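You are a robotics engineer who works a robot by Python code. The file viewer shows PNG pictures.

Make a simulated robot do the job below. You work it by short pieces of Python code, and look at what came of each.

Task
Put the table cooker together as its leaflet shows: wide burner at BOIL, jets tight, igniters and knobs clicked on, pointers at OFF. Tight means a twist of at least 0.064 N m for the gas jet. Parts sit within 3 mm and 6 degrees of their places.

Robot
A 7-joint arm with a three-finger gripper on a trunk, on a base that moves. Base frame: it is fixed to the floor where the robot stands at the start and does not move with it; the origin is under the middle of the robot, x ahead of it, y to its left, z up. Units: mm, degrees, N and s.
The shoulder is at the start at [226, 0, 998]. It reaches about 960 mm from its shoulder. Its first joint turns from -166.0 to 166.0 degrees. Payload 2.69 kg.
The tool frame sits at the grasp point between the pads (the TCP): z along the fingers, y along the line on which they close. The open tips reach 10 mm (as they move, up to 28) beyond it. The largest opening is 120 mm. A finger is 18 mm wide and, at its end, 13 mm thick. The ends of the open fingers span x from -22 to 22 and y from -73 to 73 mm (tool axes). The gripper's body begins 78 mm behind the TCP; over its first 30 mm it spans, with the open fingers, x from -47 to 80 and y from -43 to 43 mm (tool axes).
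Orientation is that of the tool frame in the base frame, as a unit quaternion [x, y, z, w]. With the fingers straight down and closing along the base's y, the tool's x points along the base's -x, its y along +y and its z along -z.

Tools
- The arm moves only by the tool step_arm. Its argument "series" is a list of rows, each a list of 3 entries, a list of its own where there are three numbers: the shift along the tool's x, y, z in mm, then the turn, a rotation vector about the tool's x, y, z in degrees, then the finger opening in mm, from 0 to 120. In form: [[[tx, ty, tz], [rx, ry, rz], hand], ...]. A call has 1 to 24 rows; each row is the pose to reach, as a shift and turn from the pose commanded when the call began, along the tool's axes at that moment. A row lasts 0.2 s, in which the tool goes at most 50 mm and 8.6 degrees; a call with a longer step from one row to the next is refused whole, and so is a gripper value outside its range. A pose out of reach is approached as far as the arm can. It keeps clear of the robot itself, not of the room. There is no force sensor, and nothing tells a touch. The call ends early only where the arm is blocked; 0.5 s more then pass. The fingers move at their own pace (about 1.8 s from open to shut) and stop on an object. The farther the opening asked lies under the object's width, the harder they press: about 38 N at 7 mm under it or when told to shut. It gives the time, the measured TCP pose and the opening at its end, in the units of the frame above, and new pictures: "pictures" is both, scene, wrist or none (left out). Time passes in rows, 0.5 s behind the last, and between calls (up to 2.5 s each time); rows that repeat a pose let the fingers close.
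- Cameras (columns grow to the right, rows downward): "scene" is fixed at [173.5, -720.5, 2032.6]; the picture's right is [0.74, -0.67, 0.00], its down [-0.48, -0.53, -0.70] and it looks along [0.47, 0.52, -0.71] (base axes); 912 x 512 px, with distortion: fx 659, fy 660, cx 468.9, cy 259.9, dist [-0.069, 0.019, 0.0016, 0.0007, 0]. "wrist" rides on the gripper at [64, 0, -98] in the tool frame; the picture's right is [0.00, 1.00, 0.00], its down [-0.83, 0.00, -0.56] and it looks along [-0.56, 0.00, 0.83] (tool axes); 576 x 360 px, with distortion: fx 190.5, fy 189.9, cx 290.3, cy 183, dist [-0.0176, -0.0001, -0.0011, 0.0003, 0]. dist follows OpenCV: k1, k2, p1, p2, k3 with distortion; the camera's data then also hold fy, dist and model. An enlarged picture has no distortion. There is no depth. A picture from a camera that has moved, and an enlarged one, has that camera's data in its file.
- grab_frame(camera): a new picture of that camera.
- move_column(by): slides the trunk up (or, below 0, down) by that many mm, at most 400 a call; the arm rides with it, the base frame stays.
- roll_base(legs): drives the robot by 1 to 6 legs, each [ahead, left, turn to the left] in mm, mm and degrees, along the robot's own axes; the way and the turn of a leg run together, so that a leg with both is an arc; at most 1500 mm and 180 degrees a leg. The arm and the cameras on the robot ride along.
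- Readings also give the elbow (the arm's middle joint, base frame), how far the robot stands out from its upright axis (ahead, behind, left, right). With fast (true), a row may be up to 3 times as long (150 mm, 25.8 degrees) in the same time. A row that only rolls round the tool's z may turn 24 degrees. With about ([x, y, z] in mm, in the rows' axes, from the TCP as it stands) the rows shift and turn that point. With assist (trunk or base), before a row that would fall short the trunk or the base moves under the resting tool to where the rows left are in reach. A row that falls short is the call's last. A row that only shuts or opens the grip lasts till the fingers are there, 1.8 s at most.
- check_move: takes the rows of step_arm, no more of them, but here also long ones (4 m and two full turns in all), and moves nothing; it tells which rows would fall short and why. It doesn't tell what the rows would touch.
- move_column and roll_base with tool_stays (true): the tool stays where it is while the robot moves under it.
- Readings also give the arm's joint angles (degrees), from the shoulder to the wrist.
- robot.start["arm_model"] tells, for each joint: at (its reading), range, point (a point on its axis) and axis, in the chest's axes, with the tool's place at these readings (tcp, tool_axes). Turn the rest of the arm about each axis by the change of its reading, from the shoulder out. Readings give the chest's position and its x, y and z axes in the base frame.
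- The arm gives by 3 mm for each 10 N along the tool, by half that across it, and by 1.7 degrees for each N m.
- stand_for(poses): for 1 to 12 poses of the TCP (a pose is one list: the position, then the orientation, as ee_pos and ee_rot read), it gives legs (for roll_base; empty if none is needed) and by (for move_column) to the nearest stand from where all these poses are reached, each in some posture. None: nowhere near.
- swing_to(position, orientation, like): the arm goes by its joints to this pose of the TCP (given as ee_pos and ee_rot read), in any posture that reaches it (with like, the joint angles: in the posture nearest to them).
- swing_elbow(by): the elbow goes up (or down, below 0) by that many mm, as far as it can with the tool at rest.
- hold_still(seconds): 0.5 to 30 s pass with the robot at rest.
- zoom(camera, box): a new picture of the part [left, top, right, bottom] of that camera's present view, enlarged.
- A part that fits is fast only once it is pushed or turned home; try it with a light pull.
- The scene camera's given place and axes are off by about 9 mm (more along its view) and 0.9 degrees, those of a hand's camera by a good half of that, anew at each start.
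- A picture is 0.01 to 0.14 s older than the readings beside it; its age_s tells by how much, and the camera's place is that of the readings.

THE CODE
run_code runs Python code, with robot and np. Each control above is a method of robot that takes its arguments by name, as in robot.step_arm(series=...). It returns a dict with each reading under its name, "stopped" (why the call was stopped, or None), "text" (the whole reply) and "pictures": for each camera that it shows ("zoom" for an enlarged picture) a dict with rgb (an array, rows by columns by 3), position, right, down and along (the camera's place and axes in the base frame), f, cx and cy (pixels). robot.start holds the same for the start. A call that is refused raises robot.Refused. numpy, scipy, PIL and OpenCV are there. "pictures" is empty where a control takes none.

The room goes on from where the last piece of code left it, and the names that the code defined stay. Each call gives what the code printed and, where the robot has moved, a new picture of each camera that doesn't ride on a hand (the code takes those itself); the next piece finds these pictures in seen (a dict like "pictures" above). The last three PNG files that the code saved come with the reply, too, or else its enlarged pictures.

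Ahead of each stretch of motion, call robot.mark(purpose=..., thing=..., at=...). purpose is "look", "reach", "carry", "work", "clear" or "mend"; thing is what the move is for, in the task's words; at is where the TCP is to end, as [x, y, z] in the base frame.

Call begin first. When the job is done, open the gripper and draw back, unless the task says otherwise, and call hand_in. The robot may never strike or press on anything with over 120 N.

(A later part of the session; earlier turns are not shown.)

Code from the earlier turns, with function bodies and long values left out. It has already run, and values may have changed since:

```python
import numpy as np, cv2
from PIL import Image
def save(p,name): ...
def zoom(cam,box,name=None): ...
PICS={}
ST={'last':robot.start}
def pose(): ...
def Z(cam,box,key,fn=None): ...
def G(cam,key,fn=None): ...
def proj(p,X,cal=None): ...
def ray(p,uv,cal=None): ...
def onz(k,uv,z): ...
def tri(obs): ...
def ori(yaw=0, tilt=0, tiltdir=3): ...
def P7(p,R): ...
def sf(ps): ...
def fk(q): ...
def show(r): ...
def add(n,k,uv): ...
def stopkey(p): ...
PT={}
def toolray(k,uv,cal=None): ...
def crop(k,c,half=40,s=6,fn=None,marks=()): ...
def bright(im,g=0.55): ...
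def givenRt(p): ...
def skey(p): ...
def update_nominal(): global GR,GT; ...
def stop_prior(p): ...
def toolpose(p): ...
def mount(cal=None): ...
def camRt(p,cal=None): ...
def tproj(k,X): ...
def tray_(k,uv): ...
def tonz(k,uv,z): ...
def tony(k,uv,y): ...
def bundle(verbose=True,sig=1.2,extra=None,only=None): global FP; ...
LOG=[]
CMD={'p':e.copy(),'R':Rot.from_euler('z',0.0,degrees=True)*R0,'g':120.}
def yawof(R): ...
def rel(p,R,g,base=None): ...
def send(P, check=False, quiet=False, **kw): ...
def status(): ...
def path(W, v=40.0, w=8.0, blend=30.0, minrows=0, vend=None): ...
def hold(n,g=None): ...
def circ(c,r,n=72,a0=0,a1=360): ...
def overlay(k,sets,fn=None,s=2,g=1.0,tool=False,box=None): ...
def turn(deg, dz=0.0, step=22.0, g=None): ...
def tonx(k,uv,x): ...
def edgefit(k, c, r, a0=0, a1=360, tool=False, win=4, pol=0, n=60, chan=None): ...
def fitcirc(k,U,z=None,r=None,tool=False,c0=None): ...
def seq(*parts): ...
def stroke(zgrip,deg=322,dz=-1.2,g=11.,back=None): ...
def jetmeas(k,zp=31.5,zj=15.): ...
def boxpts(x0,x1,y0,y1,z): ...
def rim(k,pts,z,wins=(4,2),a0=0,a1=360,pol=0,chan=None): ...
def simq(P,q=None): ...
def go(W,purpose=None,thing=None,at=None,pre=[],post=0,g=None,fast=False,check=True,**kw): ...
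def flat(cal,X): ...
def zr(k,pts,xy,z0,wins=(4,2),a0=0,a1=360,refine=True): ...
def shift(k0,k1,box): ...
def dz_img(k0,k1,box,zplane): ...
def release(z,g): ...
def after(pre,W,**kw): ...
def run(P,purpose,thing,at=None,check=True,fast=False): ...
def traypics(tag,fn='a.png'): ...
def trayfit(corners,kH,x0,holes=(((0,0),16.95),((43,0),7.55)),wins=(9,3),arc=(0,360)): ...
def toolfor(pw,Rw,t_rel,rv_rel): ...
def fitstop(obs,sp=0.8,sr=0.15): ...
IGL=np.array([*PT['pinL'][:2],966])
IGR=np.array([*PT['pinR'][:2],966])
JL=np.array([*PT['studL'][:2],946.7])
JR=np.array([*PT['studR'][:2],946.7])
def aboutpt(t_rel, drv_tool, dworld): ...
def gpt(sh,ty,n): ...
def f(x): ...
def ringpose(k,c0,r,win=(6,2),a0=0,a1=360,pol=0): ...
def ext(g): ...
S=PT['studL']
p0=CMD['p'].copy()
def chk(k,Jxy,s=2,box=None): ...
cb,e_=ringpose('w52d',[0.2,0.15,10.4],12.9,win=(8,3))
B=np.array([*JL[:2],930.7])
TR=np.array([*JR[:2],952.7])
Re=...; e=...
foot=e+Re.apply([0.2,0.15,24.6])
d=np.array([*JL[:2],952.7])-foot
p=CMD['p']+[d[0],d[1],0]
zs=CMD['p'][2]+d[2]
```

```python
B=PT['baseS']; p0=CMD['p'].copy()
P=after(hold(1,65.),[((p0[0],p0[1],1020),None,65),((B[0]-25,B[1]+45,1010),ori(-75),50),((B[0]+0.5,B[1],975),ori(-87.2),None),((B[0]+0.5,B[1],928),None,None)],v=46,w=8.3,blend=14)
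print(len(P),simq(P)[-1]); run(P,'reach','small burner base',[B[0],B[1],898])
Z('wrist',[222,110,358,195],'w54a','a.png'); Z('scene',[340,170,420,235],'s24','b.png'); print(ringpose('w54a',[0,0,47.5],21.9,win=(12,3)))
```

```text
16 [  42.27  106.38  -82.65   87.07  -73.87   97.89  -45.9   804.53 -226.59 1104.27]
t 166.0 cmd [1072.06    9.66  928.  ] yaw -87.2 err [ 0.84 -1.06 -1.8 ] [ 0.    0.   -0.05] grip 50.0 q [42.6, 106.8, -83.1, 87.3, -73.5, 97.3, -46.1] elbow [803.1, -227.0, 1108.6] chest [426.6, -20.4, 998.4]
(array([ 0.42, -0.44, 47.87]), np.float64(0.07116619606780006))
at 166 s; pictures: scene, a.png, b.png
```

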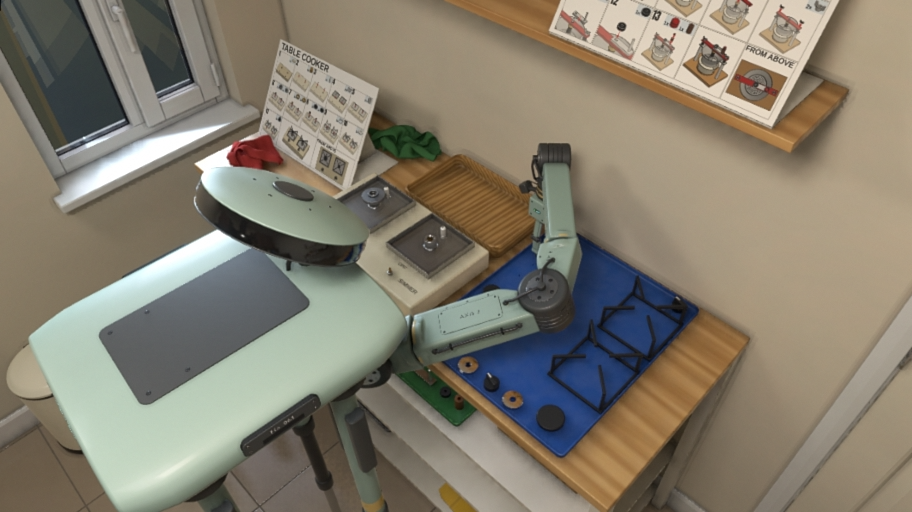

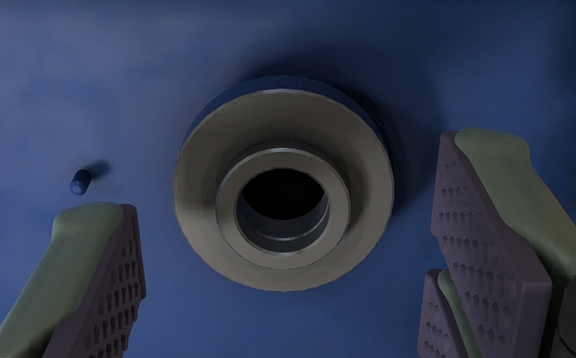

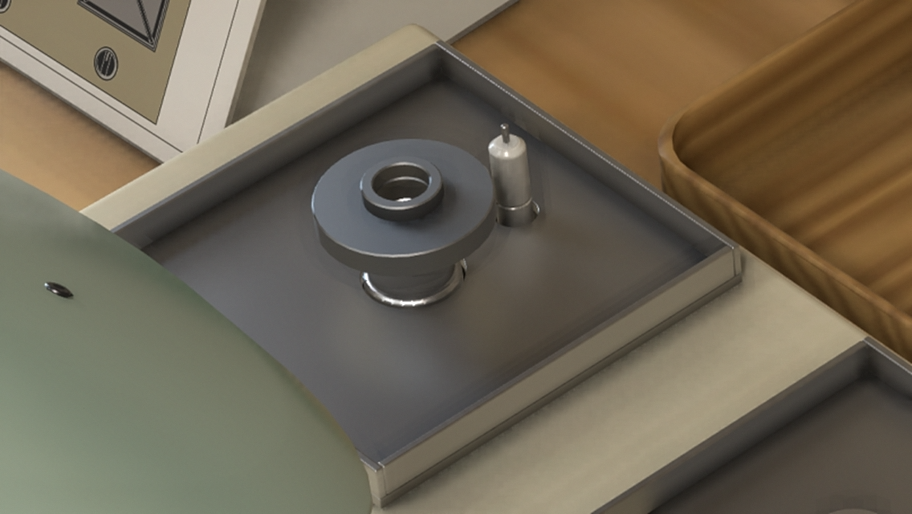

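```python
p=CMD['p']+CMD['R'].apply([0.5,-0.6,29.7])
go([(p,None,50)],v=13,post=2,g=39,check=False)
print(ST['last']['grip_width'])
S=PT['studR']; p0=CMD['p'].copy()
if 41<ST['last']['grip_width']<45:
    go([((p0[0],p0[1],1025),None,None),((950,100,1035),ori(-35),None),((S[0]+6,S[1]-8,1030),ori(2.8),None),((S[0]-0.3,S[1]-0.6,1010),None,None)],'carry','small burner base',[S[0],S[1],979],v=44,blend=12)
    G('wrist','w55'); Z('wrist',[222,110,358,215],'w55a'); Z('wrist',[242,110,338,170],'w55b'); Z('wrist',[242,150,338,210],'w55d'); Z('wrist',[450,110,576,215],'w55c')
    print(ringpose('w55d',[0.2,0.15,11.7],12.9,win=(8,3)),ringpose('w55a',[0.2,0.15,18],21.9,win=(6,3)))
    Image.fromarray(np.hstack([chk('w55b',JR,box=(100,0,480,358)),chk('w55c',JL,box=(50,0,530,358))])).save('a.png')
    overlay('w55a',[circ([0.2,0.15,18],21.9),circ([0.2,0.15,26],21.9),circ([0.2,0.15,11.8],12.9),circ([0.2,0.15,11.8],9)],'b.png',tool=True,s=3,g=.7,box=(160,50,420,340))
```

```text
t 168.0 cmd [1071.44   10.13  898.3 ] yaw -87.2 err [ 0.16 -1.03 -0.3 ] [-0.16 -0.17 -0.05] grip 42.6 q [43.0, 104.7, -85.0, 89.5, -75.4, 94.9, -45.2] elbow [803.2, -231.5, 1093.4] chest [426.6, -20.4, 998.4]
42.6
t 171.8 cmd [ 847.18  172.64 1010.  ] yaw 2.8 err [-0.68  0.16  0.1 ] [-0.34 -0.01 -0.05] grip 42.6 q [31.1, 108.6, -61.6, 114.4, -60.2, 106.5, -90.4] elbow [828.3, -167.3, 1128.9] chest [427.8, -20.3, 997.9]
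(array([ 0.35,  0.46, 10.97]), np.float64(0.025705008027281373)) (array([-1.18,  0.43, 18.8 ]), np.float64(0.08448014082268429))
at 172 s; pictures: scene, a.png, b.png
```

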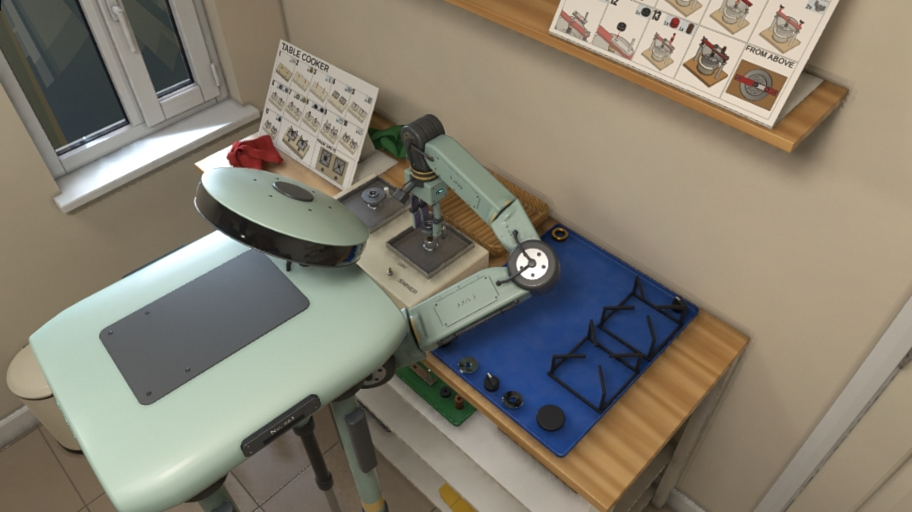

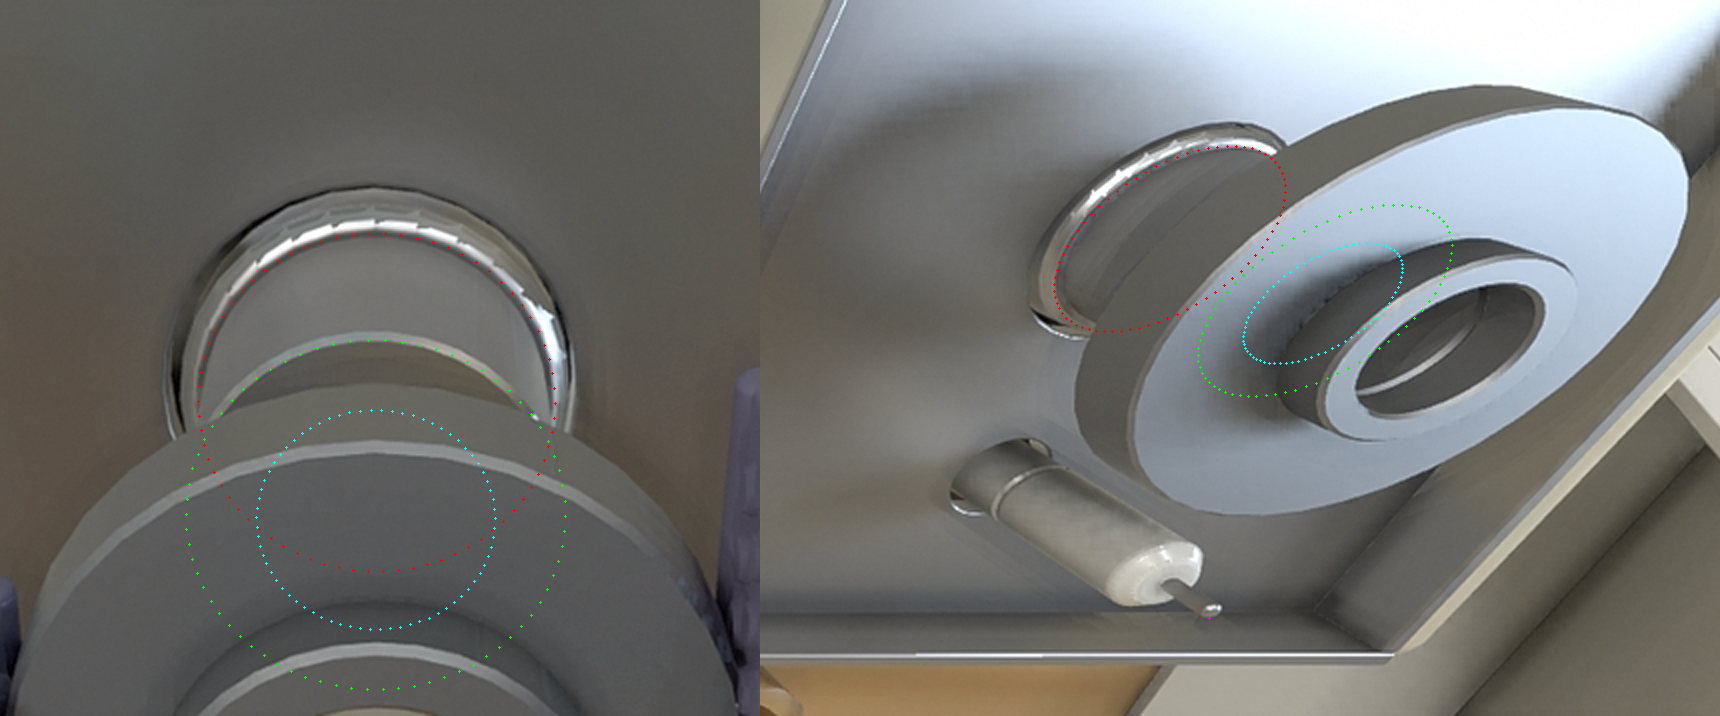

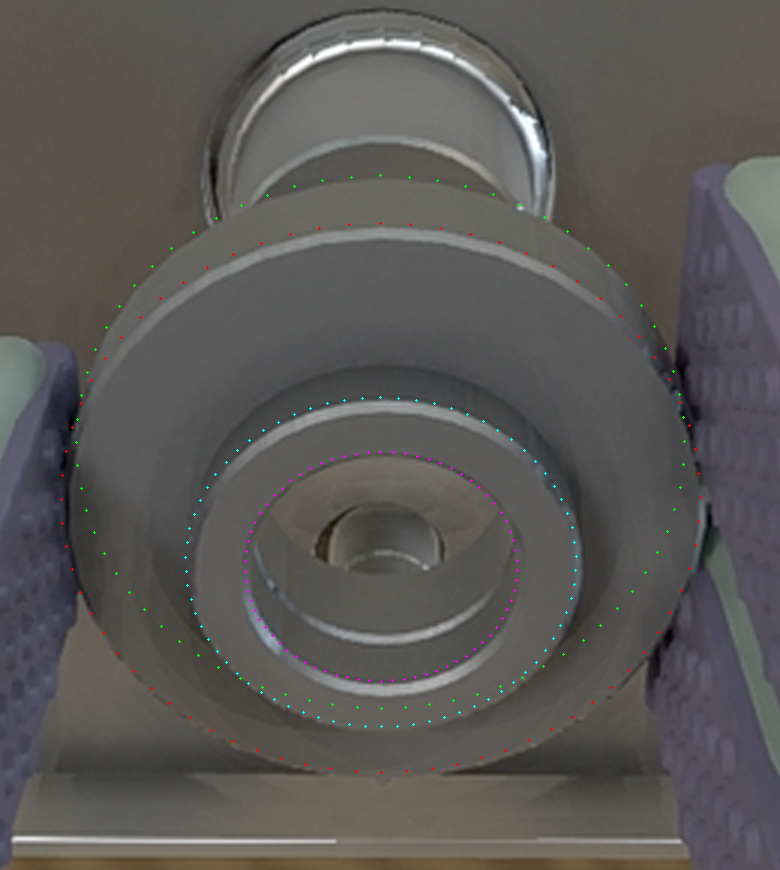

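```python
B=np.array([*JR[:2],930.7])
e,Re=fitstop([('w55b',B,proj(PICS['w55b'],B)+[-2,0]),('w55b',TR,proj(PICS['w55b'],TR)+[-2,-2]),('w55c',IGL,(276.5,305))])
foot=e+Re.apply([0.2,0.45,25.3]); d=TR-foot; print(d)
p=CMD['p']+[d[0],d[1],0]; zs=CMD['p'][2]+d[2]
go([((p[0],p[1],1002),None,None),((p[0],p[1],zs-0.8),None,None)],v=8,blend=2,check=False)
Z('wrist',[212,100,368,215],'w56a'); Z('wrist',[242,150,338,210],'w56d'); print(toolpose(PICS['w56a'])[0]-CMD['p'])
Image.fromarray(np.hstack([PICS['w56a']['rgb'],PICS['w56d']['rgb']])).save('a.png')
```

```text
stop corr [ 0.29  0.25 -0.13  0.04  0.04 -0.19] res [ 0.2 -1.2  0.1  0.7 -0.4  0.8] tool-cmd [-0.57  0.6   0.11] [-0.31  0.1  -0.24]
[  1.15  -0.31 -32.1 ]
t 173.1 cmd [848.33 172.33 977.1 ] yaw 2.8 err [-0.03 -0.13  0.8 ] [-0.23 -0.01 -0.16] grip 42.6 q [31.6, 106.2, -64.4, 117.5, -63.2, 104.2, -89.7] elbow [834.9, -170.9, 1110.6] chest [427.8, -20.2, 997.9]
[-0.38  0.48  1.01]
at 173 s; pictures: scene, a.png
```

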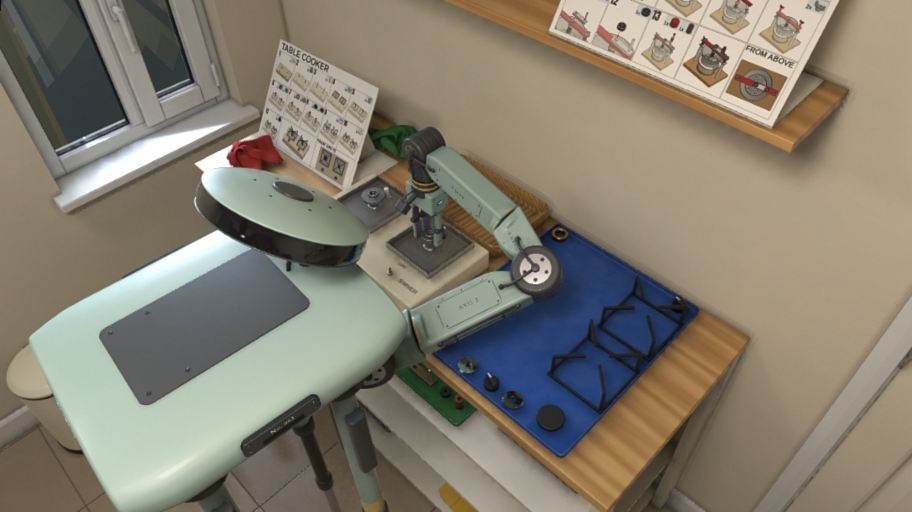

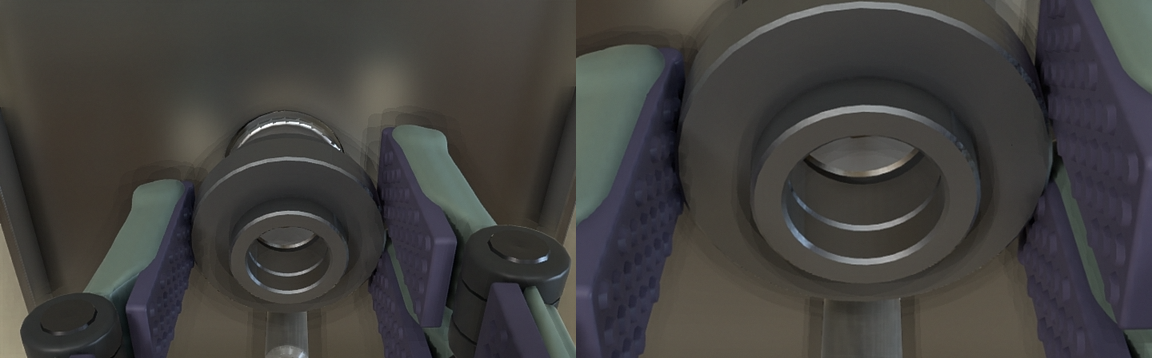

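```python
Image.fromarray(cv2.resize(bright(PICS['w42']['rgb'][0:130,210:370],.6),None,fx=7,fy=7,interpolation=cv2.INTER_CUBIC)).save('a.png')
Image.fromarray(bright(PICS['w42c']['rgb'],.6)).save('b.png')
for z in (866,868,870,872,874):
    print(z,'rear: top view',onz('w42a',(440,100),z)[:2],onz('w46a',(448,100),z)[:2],' oblique',onz('w13b',(300,268),z)[:2],onz('w13c',(250,284),z)[:2],onz('w1b',(400,328),z)[:2])
```

```text
866 rear: top view [1188.24  -27.72] [1202.17 -252.44]  oblique [1188.42   30.77] [1210.68 -324.22] [1193.2    -0.05]
868 rear: top view [1187.73  -26.96] [1201.64 -251.68]  oblique [1187.08   28.59] [1209.06 -321.9 ] [1191.13   -0.15]
870 rear: top view [1187.22  -26.2 ] [1201.11 -250.91]  oblique [1185.74   26.41] [1207.44 -319.58] [1189.06   -0.25]
872 rear: top view [1186.71  -25.44] [1200.59 -250.15]  oblique [1184.4    24.24] [1205.82 -317.26] [1186.99   -0.35]
874 rear: top view [1186.19  -24.68] [1200.06 -249.39]  oblique [1183.06   22.06] [1204.2  -314.94] [1184.92   -0.45]
at 173 s; pictures: a.png, b.png
```

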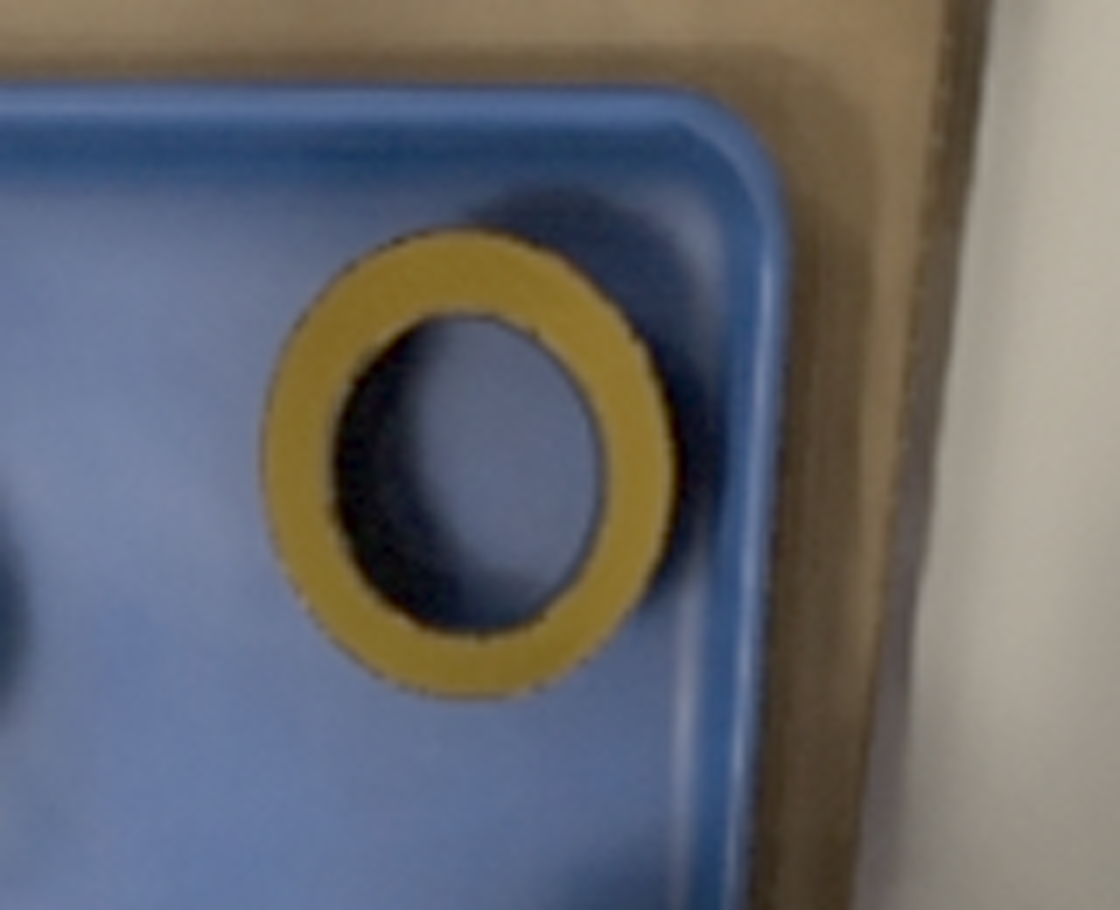

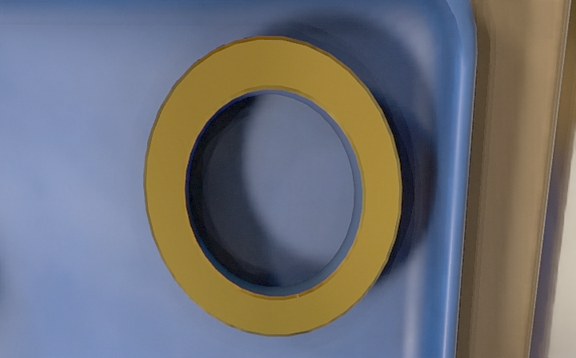

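```python
C=PT['crownS']; p0=CMD['p'].copy(); Rg=ori(93.3); hv=C+Rg.apply([0,15.4,0]); hv[2]=C[2]+46
P=after(hold(1,50.),[((p0[0],p0[1],1015),None,50),((980,110,1015),ori(-130),15),((hv[0]-12,hv[1]+6,985),Rg,None),(hv,None,None)],v=40,w=18,blend=12)
print(len(P)); q=simq(P); print(q[::3,:7],q[-1]); 
run(P,'reach','small burner crown',[hv[0],hv[1],896],fast=True,check=False)
G('wrist','w57','b.png'); Z('wrist',[222,125,318,185],'w57a','a.png'); print(ringpose('w57a',[0,-15.4,46],13.8,win=(12,3)))
```

```text
20
[[  31.89  105.81  -64.31  118.03  -63.29  103.9   -89.79]
 [  34.72  112.08  -64.31  111.32  -59.29  103.75  -72.41]
 [  39.82  119.88  -72.74  104.48  -56.58   97.15  -32.87]
 [  39.61  121.01  -78.32   96.21  -57.69   96.7    10.82]
 [  37.86  121.01  -85.32   86.94  -59.14   95.58   54.55]
 [  33.88  121.    -93.76   75.23  -59.08   94.41   97.76]
 [  30.74  117.38 -101.88   69.35  -60.35   89.49  122.2 ]] [  30.73  116.35 -102.55   69.74  -61.06   88.34  122.25  825.48 -157.73 1150.81]
t 178.1 cmd [1136.5    26.67  922.04] yaw 93.3 err [-0.3   0.23  0.26] [-0.    0.16  0.02] grip 14.6 q [31.3, 111.1, -94.9, 69.1, -68.4, 93.3, 124.2] elbow [831.8, -165.0, 1125.0] chest [427.7, -20.2, 998.4]
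(array([  1.09, -15.36,  43.11]), np.float64(0.05964950015638415))
at 178 s; pictures: scene, b.png, a.png
```

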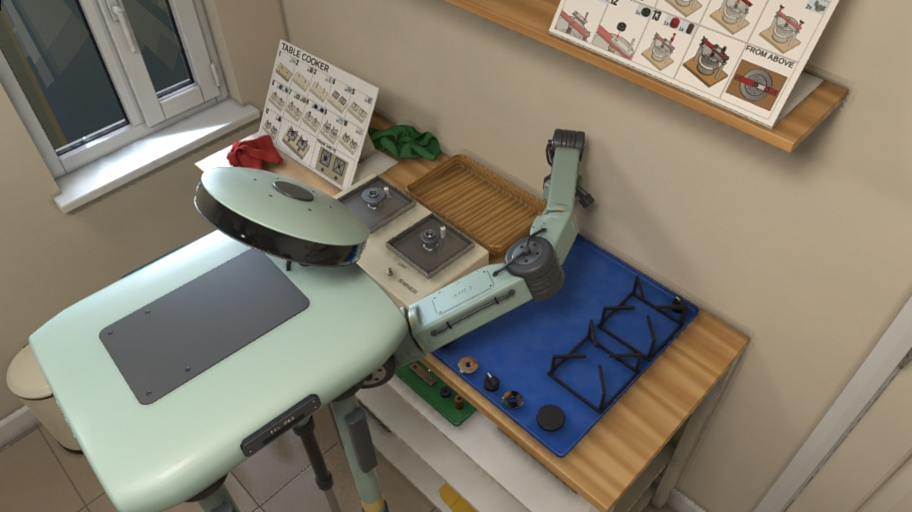

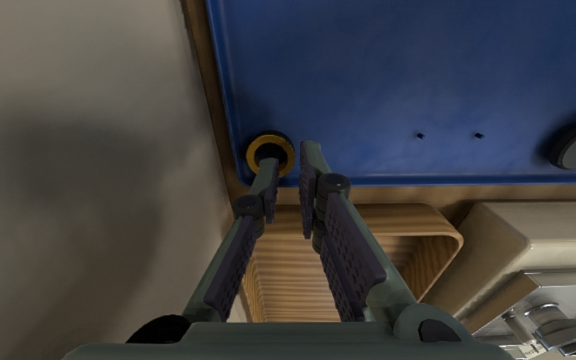

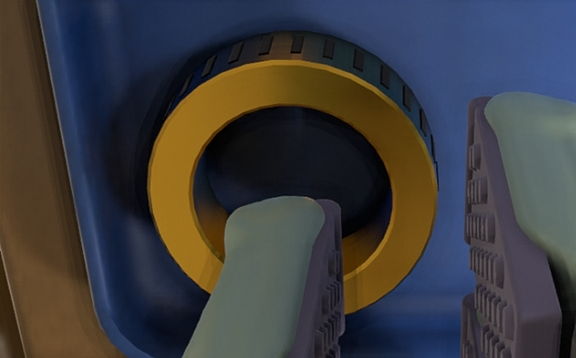

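```python
U=edgefit('w57a',[-0.3,-15.4,46.2],20.1,-140,120,tool=True,win=6,n=120,chan=(1,.5,-1),pol=-1); c,r,e_=fitcirc('w57a',U,z=46.2,tool=True); print(c,r,e_,fitcirc('w57a',U,r=20.0,tool=True,c0=c))
e,Re=toolpose(PICS['w57a']); print(Re.inv().apply(PT['crownS']-e))
assert abs(c[0])<2 and abs(c[1]+15.4)<2
p=CMD['p']+CMD['R'].apply([c[0],c[1]+15.3,0]); zg=CMD['p'][2]-(46.2-(26.2-6.2))
go([((p[0],p[1],912),None,15),((p[0],p[1],zg),None,15)],v=9,blend=2,post=2,g=4,check=False)
Z('wrist',[222,130,318,195],'w58a','a.png')
```

```text
[ -0.18 -15.34  46.2 ] 19.97225030984595 0.049794833425822915 (array([ -0.27, -15.36,  46.39]), 20.0, np.float64(0.04922461131885214))
[  0.13 -15.45  45.81]
t 180.0 cmd [1136.52   26.85  895.84] yaw 93.3 err [-0.32  0.05 -1.84] [0.07 0.25 0.1 ] grip 8.6 q [31.8, 109.3, -96.0, 71.1, -69.6, 91.0, 125.0] elbow [834.6, -167.2, 1114.0] chest [427.7, -20.2, 998.4]
at 180 s; pictures: scene, a.png
```

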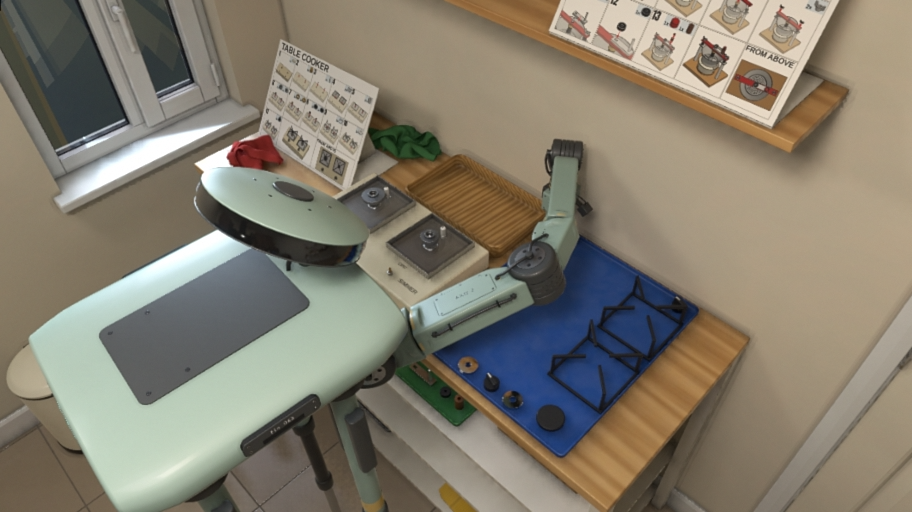

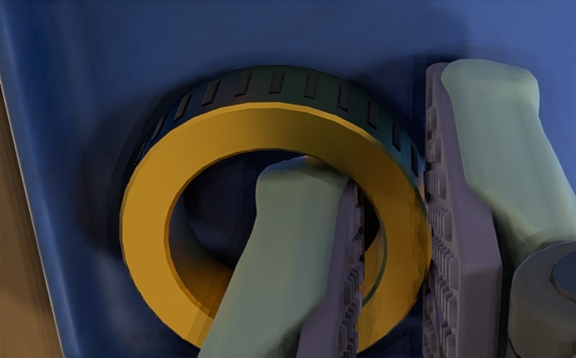

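```python
def brass(k,c0,r,a0,a1,wins=(8,3)):
    c=np.array(c0,float)
    for w in wins:
        U=edgefit(k,c,r,a0,a1,tool=True,win=w,n=120,chan=(1,.5,-1),pol=-1); c,_,e=fitcirc(k,U,r=r,tool=True,c0=c)
    return c,e
cc,e_=brass('w58a',[0,-15.4,20],20.,-140,60); print(cc,e_)
S=PT['studR']; p0=CMD['p'].copy(); Rg=ori(135); pt=np.array([S[0],S[1]-0.6,0])-Rg.apply([cc[0],cc[1],0]); pt[2]=1018
W=[((p0[0],p0[1],1030),None,None),((pt[0]+15,pt[1]-8,1040),Rg,None),(pt,None,None)]
print(simq(path(W))[-1])
go(W,'carry','small burner crown',[pt[0],pt[1],993],v=44,blend=12)
G('wrist','w59'); Z('wrist',[222,115,318,195],'w59a','b.png'); Z('wrist',[222,115,318,175],'w59b'); print(brass('w59a',cc,20.,-140,60))
def chk2(k,Jxy,rf,s=2,box=None):
    return overlay(k,[circ([*Jxy[:2],960.7],rf),circ([*Jxy[:2],967],13),circ([*Jxy[:2],967],9),IGL,IGR],s=s,box=box,g=.75)
Image.fromarray(chk2('w59b',JR,22,s=3,box=(80,0,520,358))).save('a.png')
```

```text
[ -0.17 -15.28  19.93] 0.05085535909650041
[  40.12  120.82  -64.95  116.24  -51.45   95.72  130.05  778.68 -190.54 1195.67]
t 183.1 cmd [ 836.79  161.71 1018.  ] yaw 135.0 err [ 1.61 -0.81 -0.3 ] [-0.21  0.09 -0.18] grip 8.6 q [37.6, 116.3, -63.2, 116.1, -54.3, 99.8, 132.9] elbow [795.8, -185.8, 1173.1] chest [426.1, -20.0, 999.1]
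(array([  0.51, -14.93,  18.44]), np.float64(0.0852899546841801))
at 183 s; pictures: scene, b.png, a.png
```

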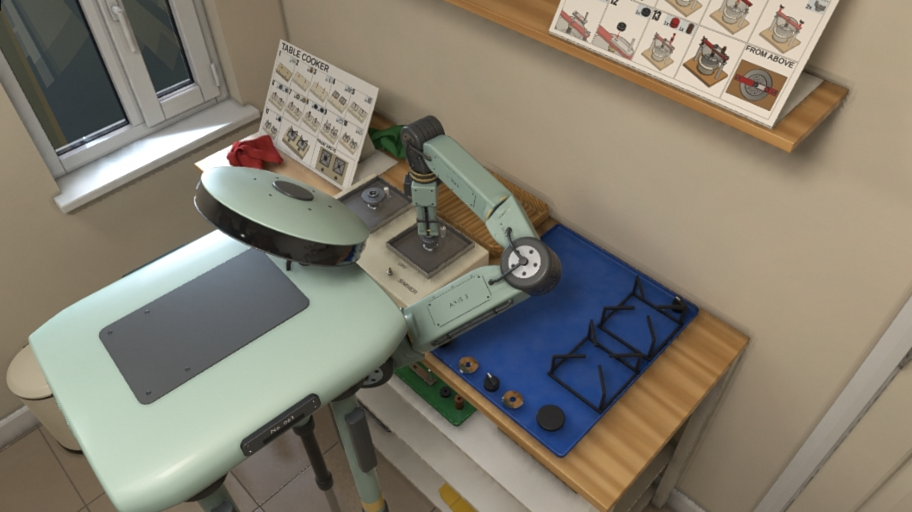

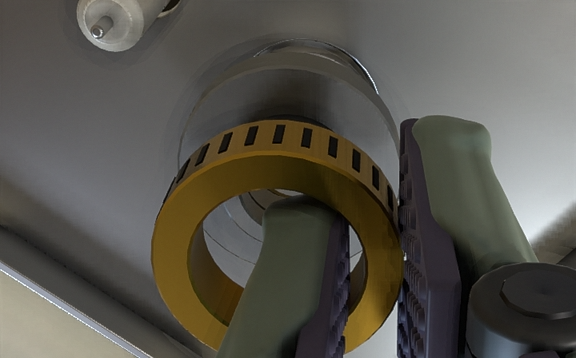

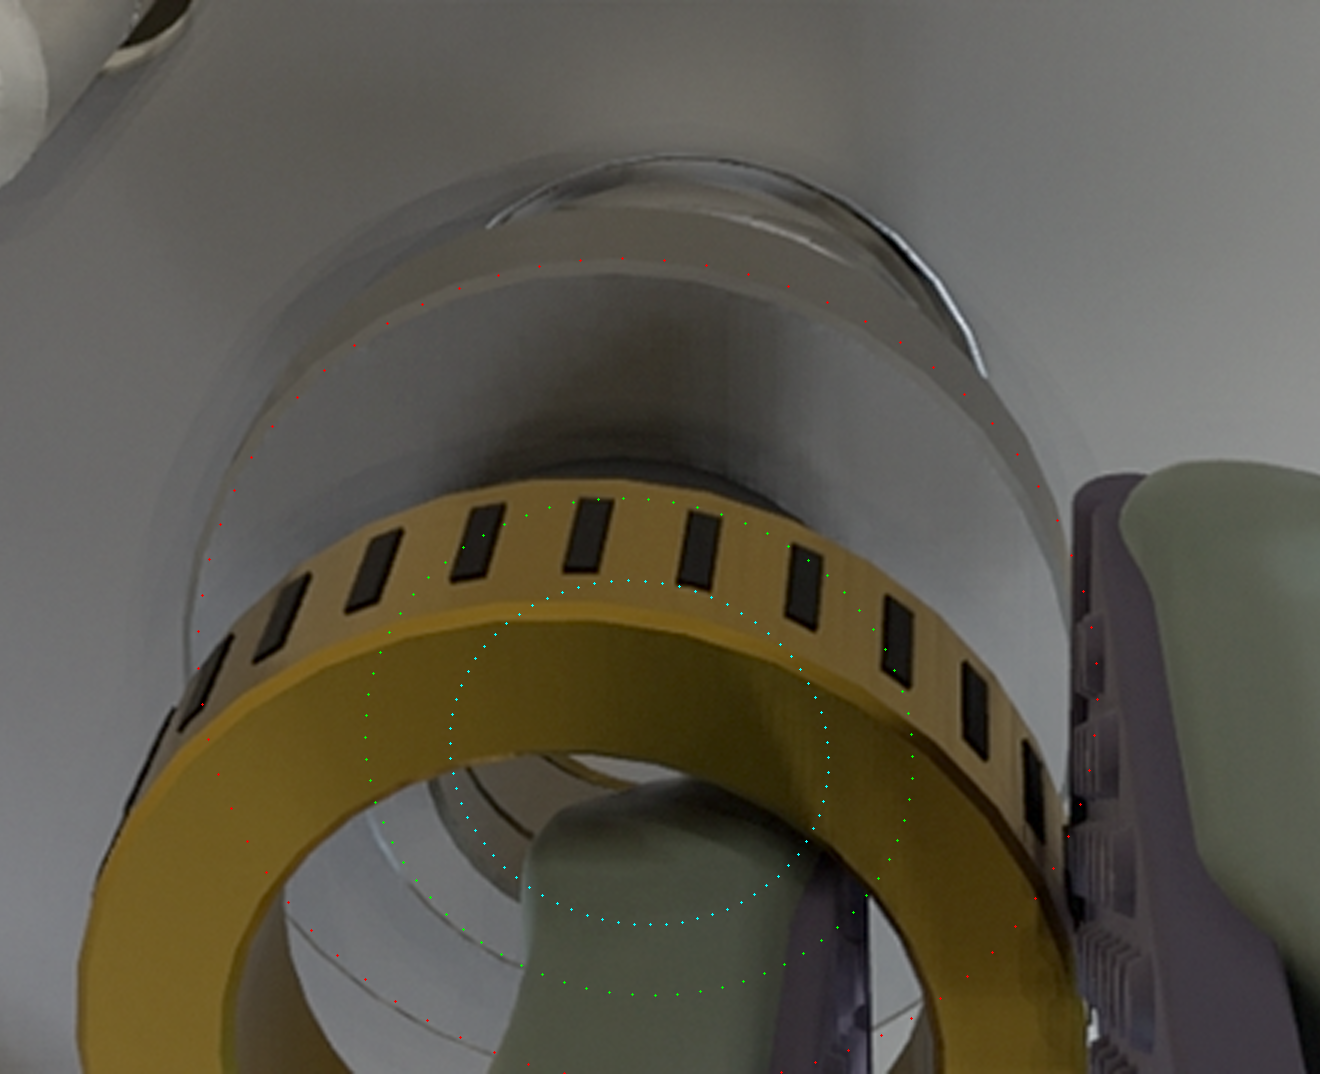

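```python
e,Re=toolpose(PICS['w59b']); F=np.array([*JR[:2],960.7]); print('pred',Re.inv().apply(F-e),proj(PICS['w59a'],IGR))
e,Re=fitstop([('w59a',IGR,(97,33)),('w59b',F,proj(PICS['w59b'],F)+[-3.5,0])])
f0=Re.inv().apply(F-e); print(f0)
U=np.array([(184,640),(232,466),(355,343),(622,260),(900,340),(1030,465),(300,928),(490,1055)])/3+[80,0]
print(fitcirc('w59b',U,z=f0[2],tool=True))
overlay('w59a',[circ(cc,20),circ(cc,13.75),circ(cc+[0,0,12.3],20),circ(f0,21.8),circ(f0-[0,0,6.3],12.9)],'a.png',tool=True,s=3,g=.7,box=(130,30,430,358))
```

```text
pred [ -1.38 -15.77  56.98] [96.18 34.26]
stop corr [-0.16 -0.35  0.54 -0.02 -0.04  0.1 ] res [-1.6  0.8  1.5 -0.6] tool-cmd [ 0.41 -0.76  0.27] [-0.2   0.03 -0.03]
[ -1.52 -16.12  57.53]
(array([ -1.72, -15.99,  57.53]), np.float64(22.34612691986306), np.float64(0.16213928718646642))
at 183 s; pictures: a.png
```

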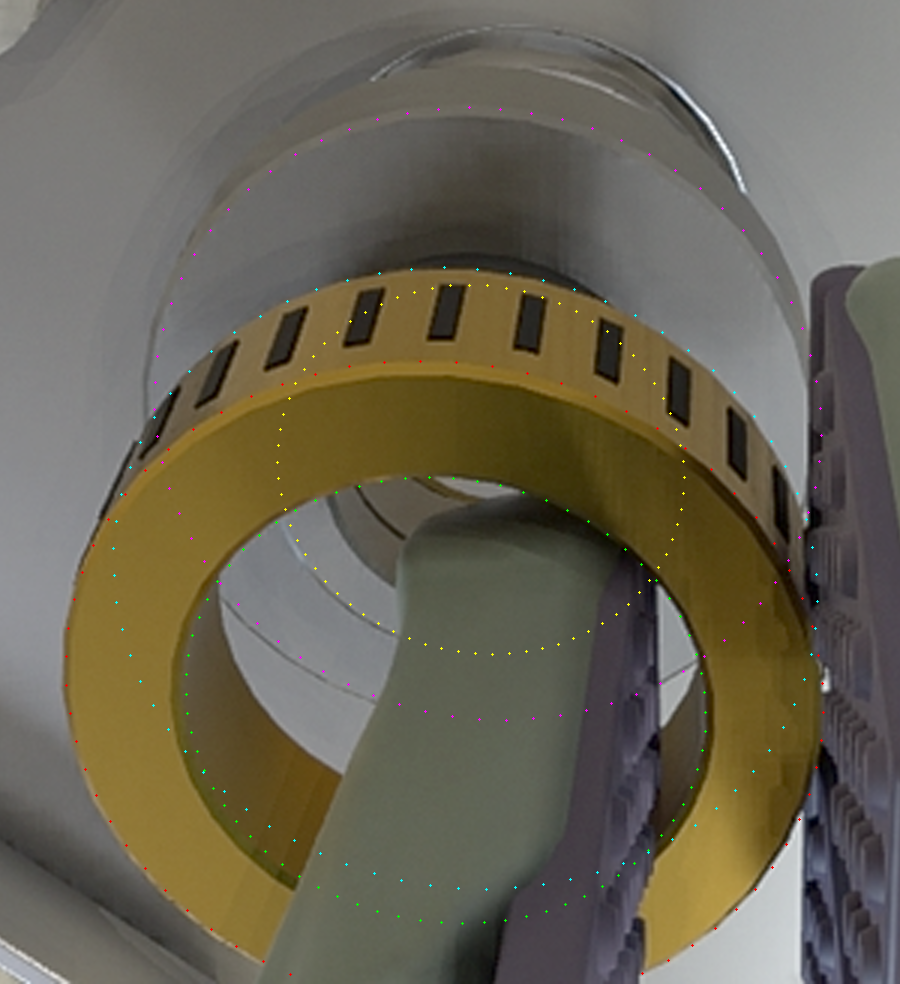

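```python
p=CMD['p']+CMD['R'].apply([-1.45,-0.75,0]); zs=CMD['p'][2]-25.4
go([((p[0],p[1],1011),None,None),((p[0],p[1],zs),None,None)],v=7,blend=2,check=False)
Z('wrist',[222,115,318,195],'w60a','a.png'); print(toolpose(PICS['w60a'])[0]-CMD['p'])
```

```text
t 184.2 cmd [836.3  163.27 992.6 ] yaw 135.0 err [1.4  0.23 2.2 ] [ 0.    0.   -0.18] grip 8.6 q [37.7, 115.1, -65.6, 118.6, -56.1, 97.3, 133.7] elbow [797.8, -189.6, 1167.6] chest [425.7, -20.3, 999.3]
[1.1  0.39 2.38]
at 184 s; pictures: scene, a.png
```

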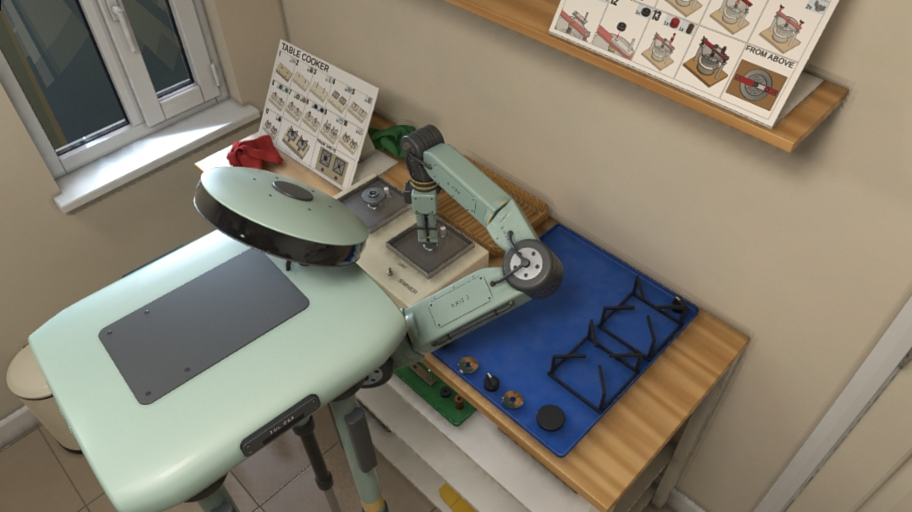

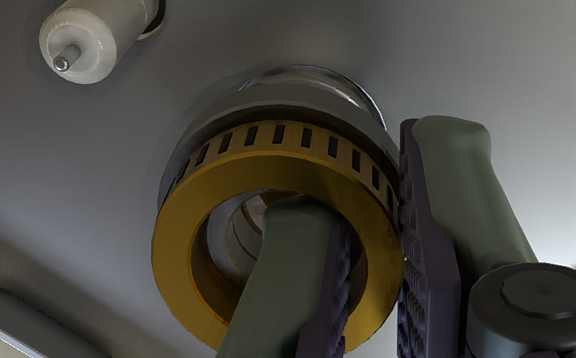

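```python
for dz in (32,34,36,38):
    print(dz,tproj('w60a',[cc[0]+21.8,cc[1],dz]),end=' ')
e,Re=toolpose(PICS['w60a']); print(proj(PICS['w60a'],IGR))
e,Re=fitstop([('w60a',IGR,(60,65))]); print(Re.inv().apply(F-e))
overlay('w60a',[circ(cc+[0,0,12],20),circ([cc[0],cc[1],34],21.8),circ([cc[0],cc[1],27.8],12.9),circ([cc[0],cc[1],27.8],9)],'a.png',tool=True,s=3,g=.6,box=(130,30,430,358))
```

```text
32 [276.74 108.39] 34 [277.95 103.87] 36 [279.13  99.46] 38 [280.27  95.16] [64.8  66.16]
stop corr [-0.57 -0.25 -0.15 -0.01  0.01 -0.  ] res [0.2 0. ] tool-cmd [0.53 0.14 2.24] [-0.01  0.04 -0.13]
[  0.57 -14.51  34.13]
at 184 s; pictures: a.png
```

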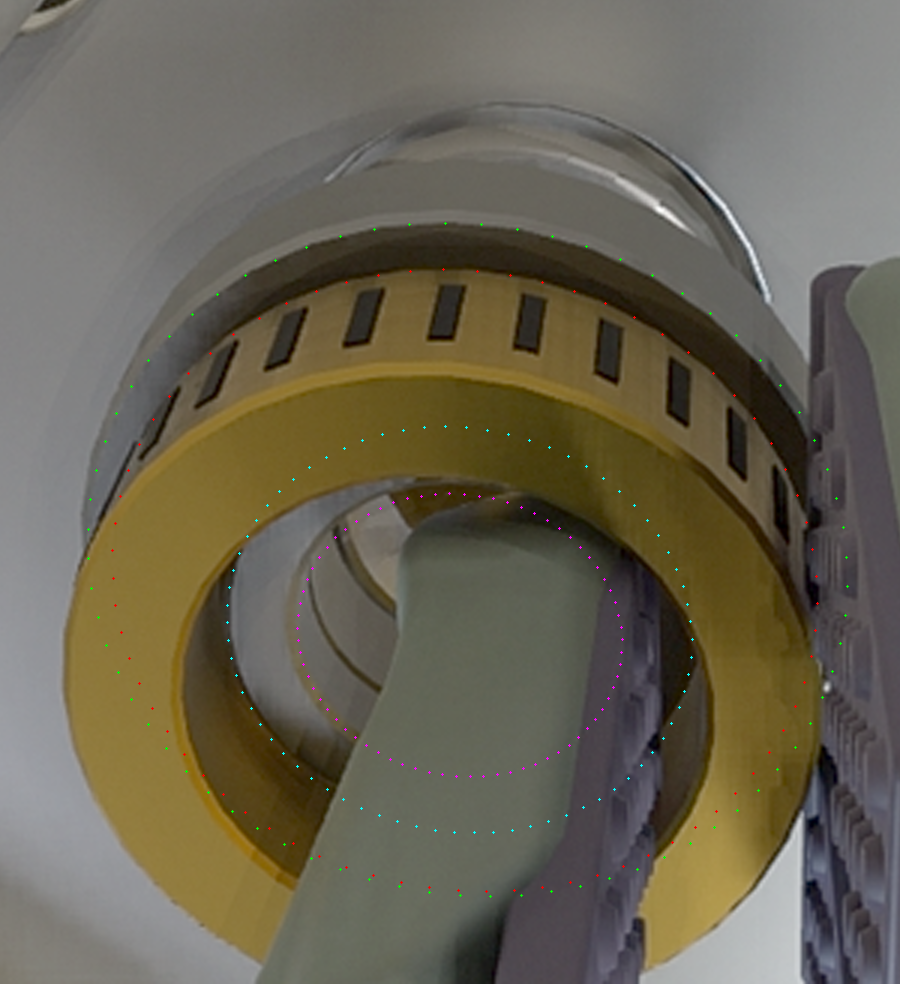

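```python
def ext(g): return 28.5-66+np.sqrt(66**2-(g/2-15.2)**2)   # touching length
p0=CMD['p'].copy()
P=after(release(995.6,14.),[((p0[0],p0[1],1030),None,14)],v=25)
run(P,'clear','small burner crown',check=False)
Z('scene',[390,200,470,265],'s25','a.png')
def roll(legs):
    e0,R0_=pose(); c0=np.array(ST['last']['chest position'])
    r=robot.roll_base(legs=legs); ST['last']=r; show(r)
    G('wrist','tmp'); e,Re=stop_prior(PICS['tmp']); return e,Re
b0=np.mean([l[4]['chest position'] for l in LOG],0); print(b0)
```

```text
t 185.8 cmd [ 836.3   163.27 1030.  ] yaw 135.0 err [ 0.6   0.23 -0.6 ] [ 0.    0.   -0.18] grip 13.8 q [37.6, 117.6, -62.5, 114.7, -52.9, 100.2, 132.5] elbow [790.4, -185.1, 1181.1] chest [426.1, -20.0, 999.0]
[426.91 -20.02 998.  ]
at 186 s; pictures: scene, a.png
```

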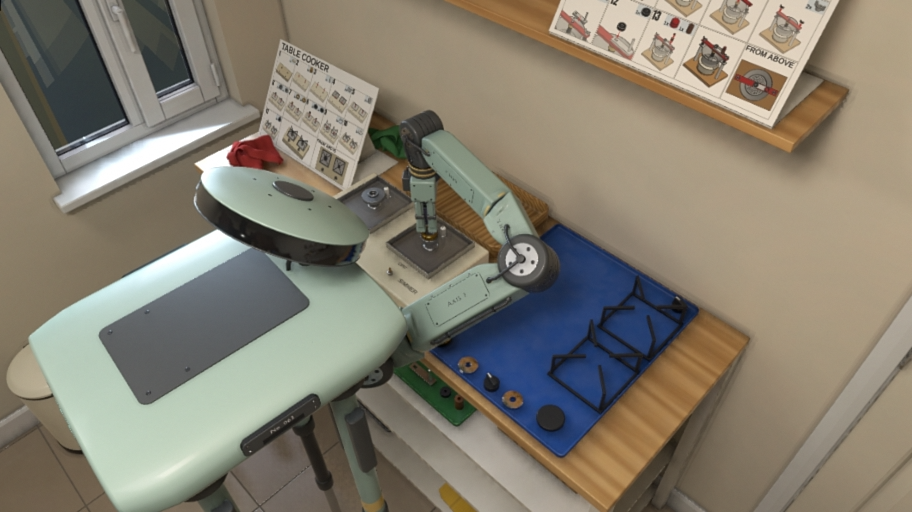

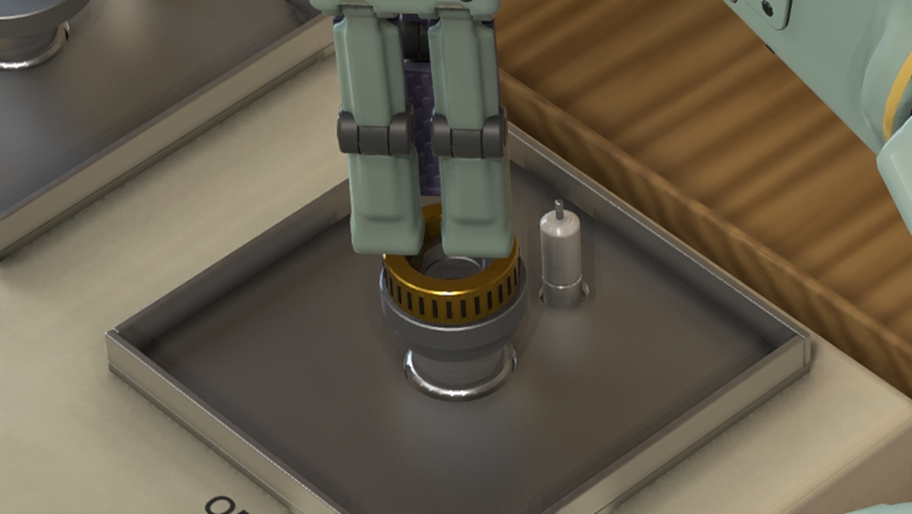

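```python
C=np.array([716.3,-11.5,875.6])
robot.mark(purpose='reach',thing='wide burner crown',at=[716.3,-11.5,893.])
e_before,R_before=stop_prior(G('wrist','tmp0'))
e,Re=roll([[-80,0,0]]); print(e-e_before,np.degrees((Re*R_before.inv()).as_rotvec()),np.array(ST['last']['chest position'])-b0,ST['last']['chest axes'])
d=((e-e_before)+(np.array(ST['last']['chest position'])-b0)+(e-CMD['p']-[0.4,0.2,0]))/3; d[2]=0; print(d)
CMD['p']=CMD['p']+d
p0=CMD['p'].copy()
W=[((C[0]+5,C[1]+20,1015),ori(-140),59),((C[0],C[1],975),ori(-125.5),None),((C[0],C[1],924),None,None)]
print(simq(path(W))[-1])
go(W,None,v=44,w=8.3,blend=14)
G('wrist','w61','b.png'); Z('wrist',[222,110,358,195],'w61a','a.png'); print(brass('w61a',[0,0,48.4],26.9,0,360,wins=(14,3)))
```

```text
{'stopped': None, 'time': 187.1, 'ee_pos': [756.5, 163.5, 1029.8], 'ee_rot': [0.923, -0.384, 0.0, 0.0], 'grip_width': 13.8, 'joint angles': [37.6, 117.6, -62.5, 114.7, -53.0, 100.2, 132.5], 'elbow': [713.3, -184.5, 1182.1], 'robot x, y, heading': [222.2, -25.2, -0.1], 'chest position': [346.9, -20.0, 998.6]}
[-80.29   0.77   0.43] [-0.05 -0.   -0.03] [-80.01   0.02   0.6 ] [[1.0, -0.0013, 0.0004], [0.0013, 1.0, 0.0], [-0.0004, 0.0, 1.0]]
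[-80.29   0.45   0.  ]
[  64.67   90.3   -57.09  139.78  -63.5   110.3    25.46  627.22 -333.04 1019.78]
t 190.6 cmd [716.3 -11.5 924. ] yaw -125.5 err [-1.9 -1.1  0.1] [ 0.    0.   -0.24] grip 59.7 q [71.8, 102.2, -61.3, 139.8, -60.0, 98.1, 19.0] elbow [588.1, -341.9, 1089.8] chest [345.5, -20.6, 998.7]
(array([-0.4 ,  1.45, 48.94]), np.float64(0.06191989653077279))
at 191 s; pictures: scene, b.png, a.png
```

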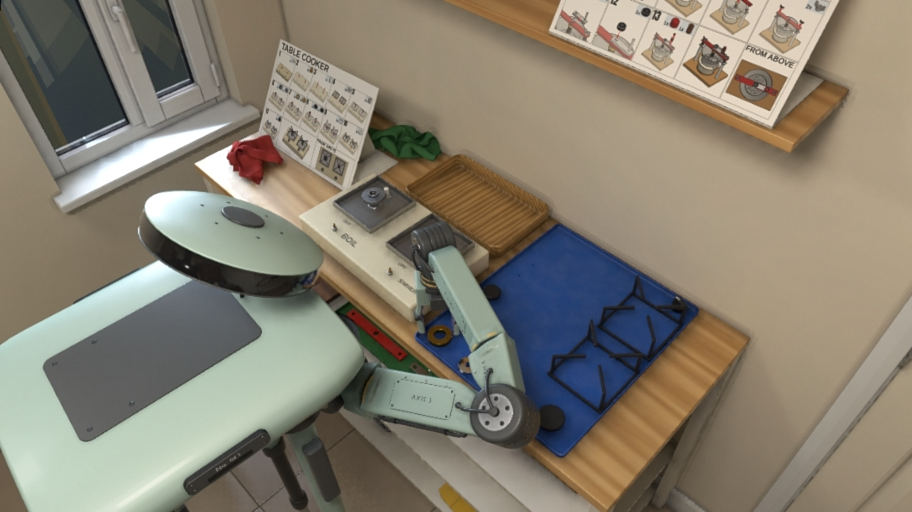

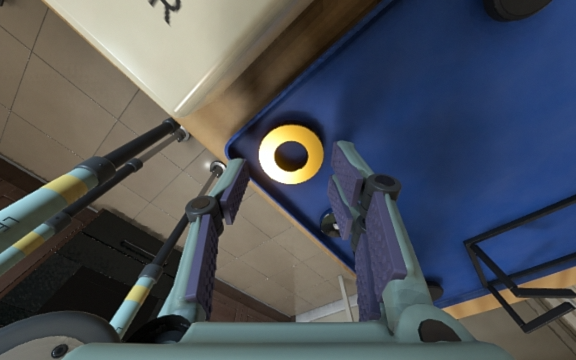

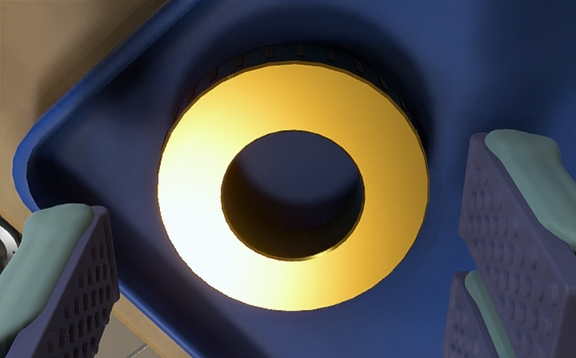

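```python
fp=lambda y0,y1,x0,x1,z: boxpts(x0,x1,y0,y1,z)
overlay('w61a',[fp(-27.9,-40.9,-9.3,8.7,50.5),fp(-27.9,-40.9,-9.3,8.7,57.5),circ([-0.3,1.45,48.6],26.9)],'a.png',tool=True,s=3,g=.55,box=(0,20,330,358))
```

```text
at 191 s; pictures: a.png
```

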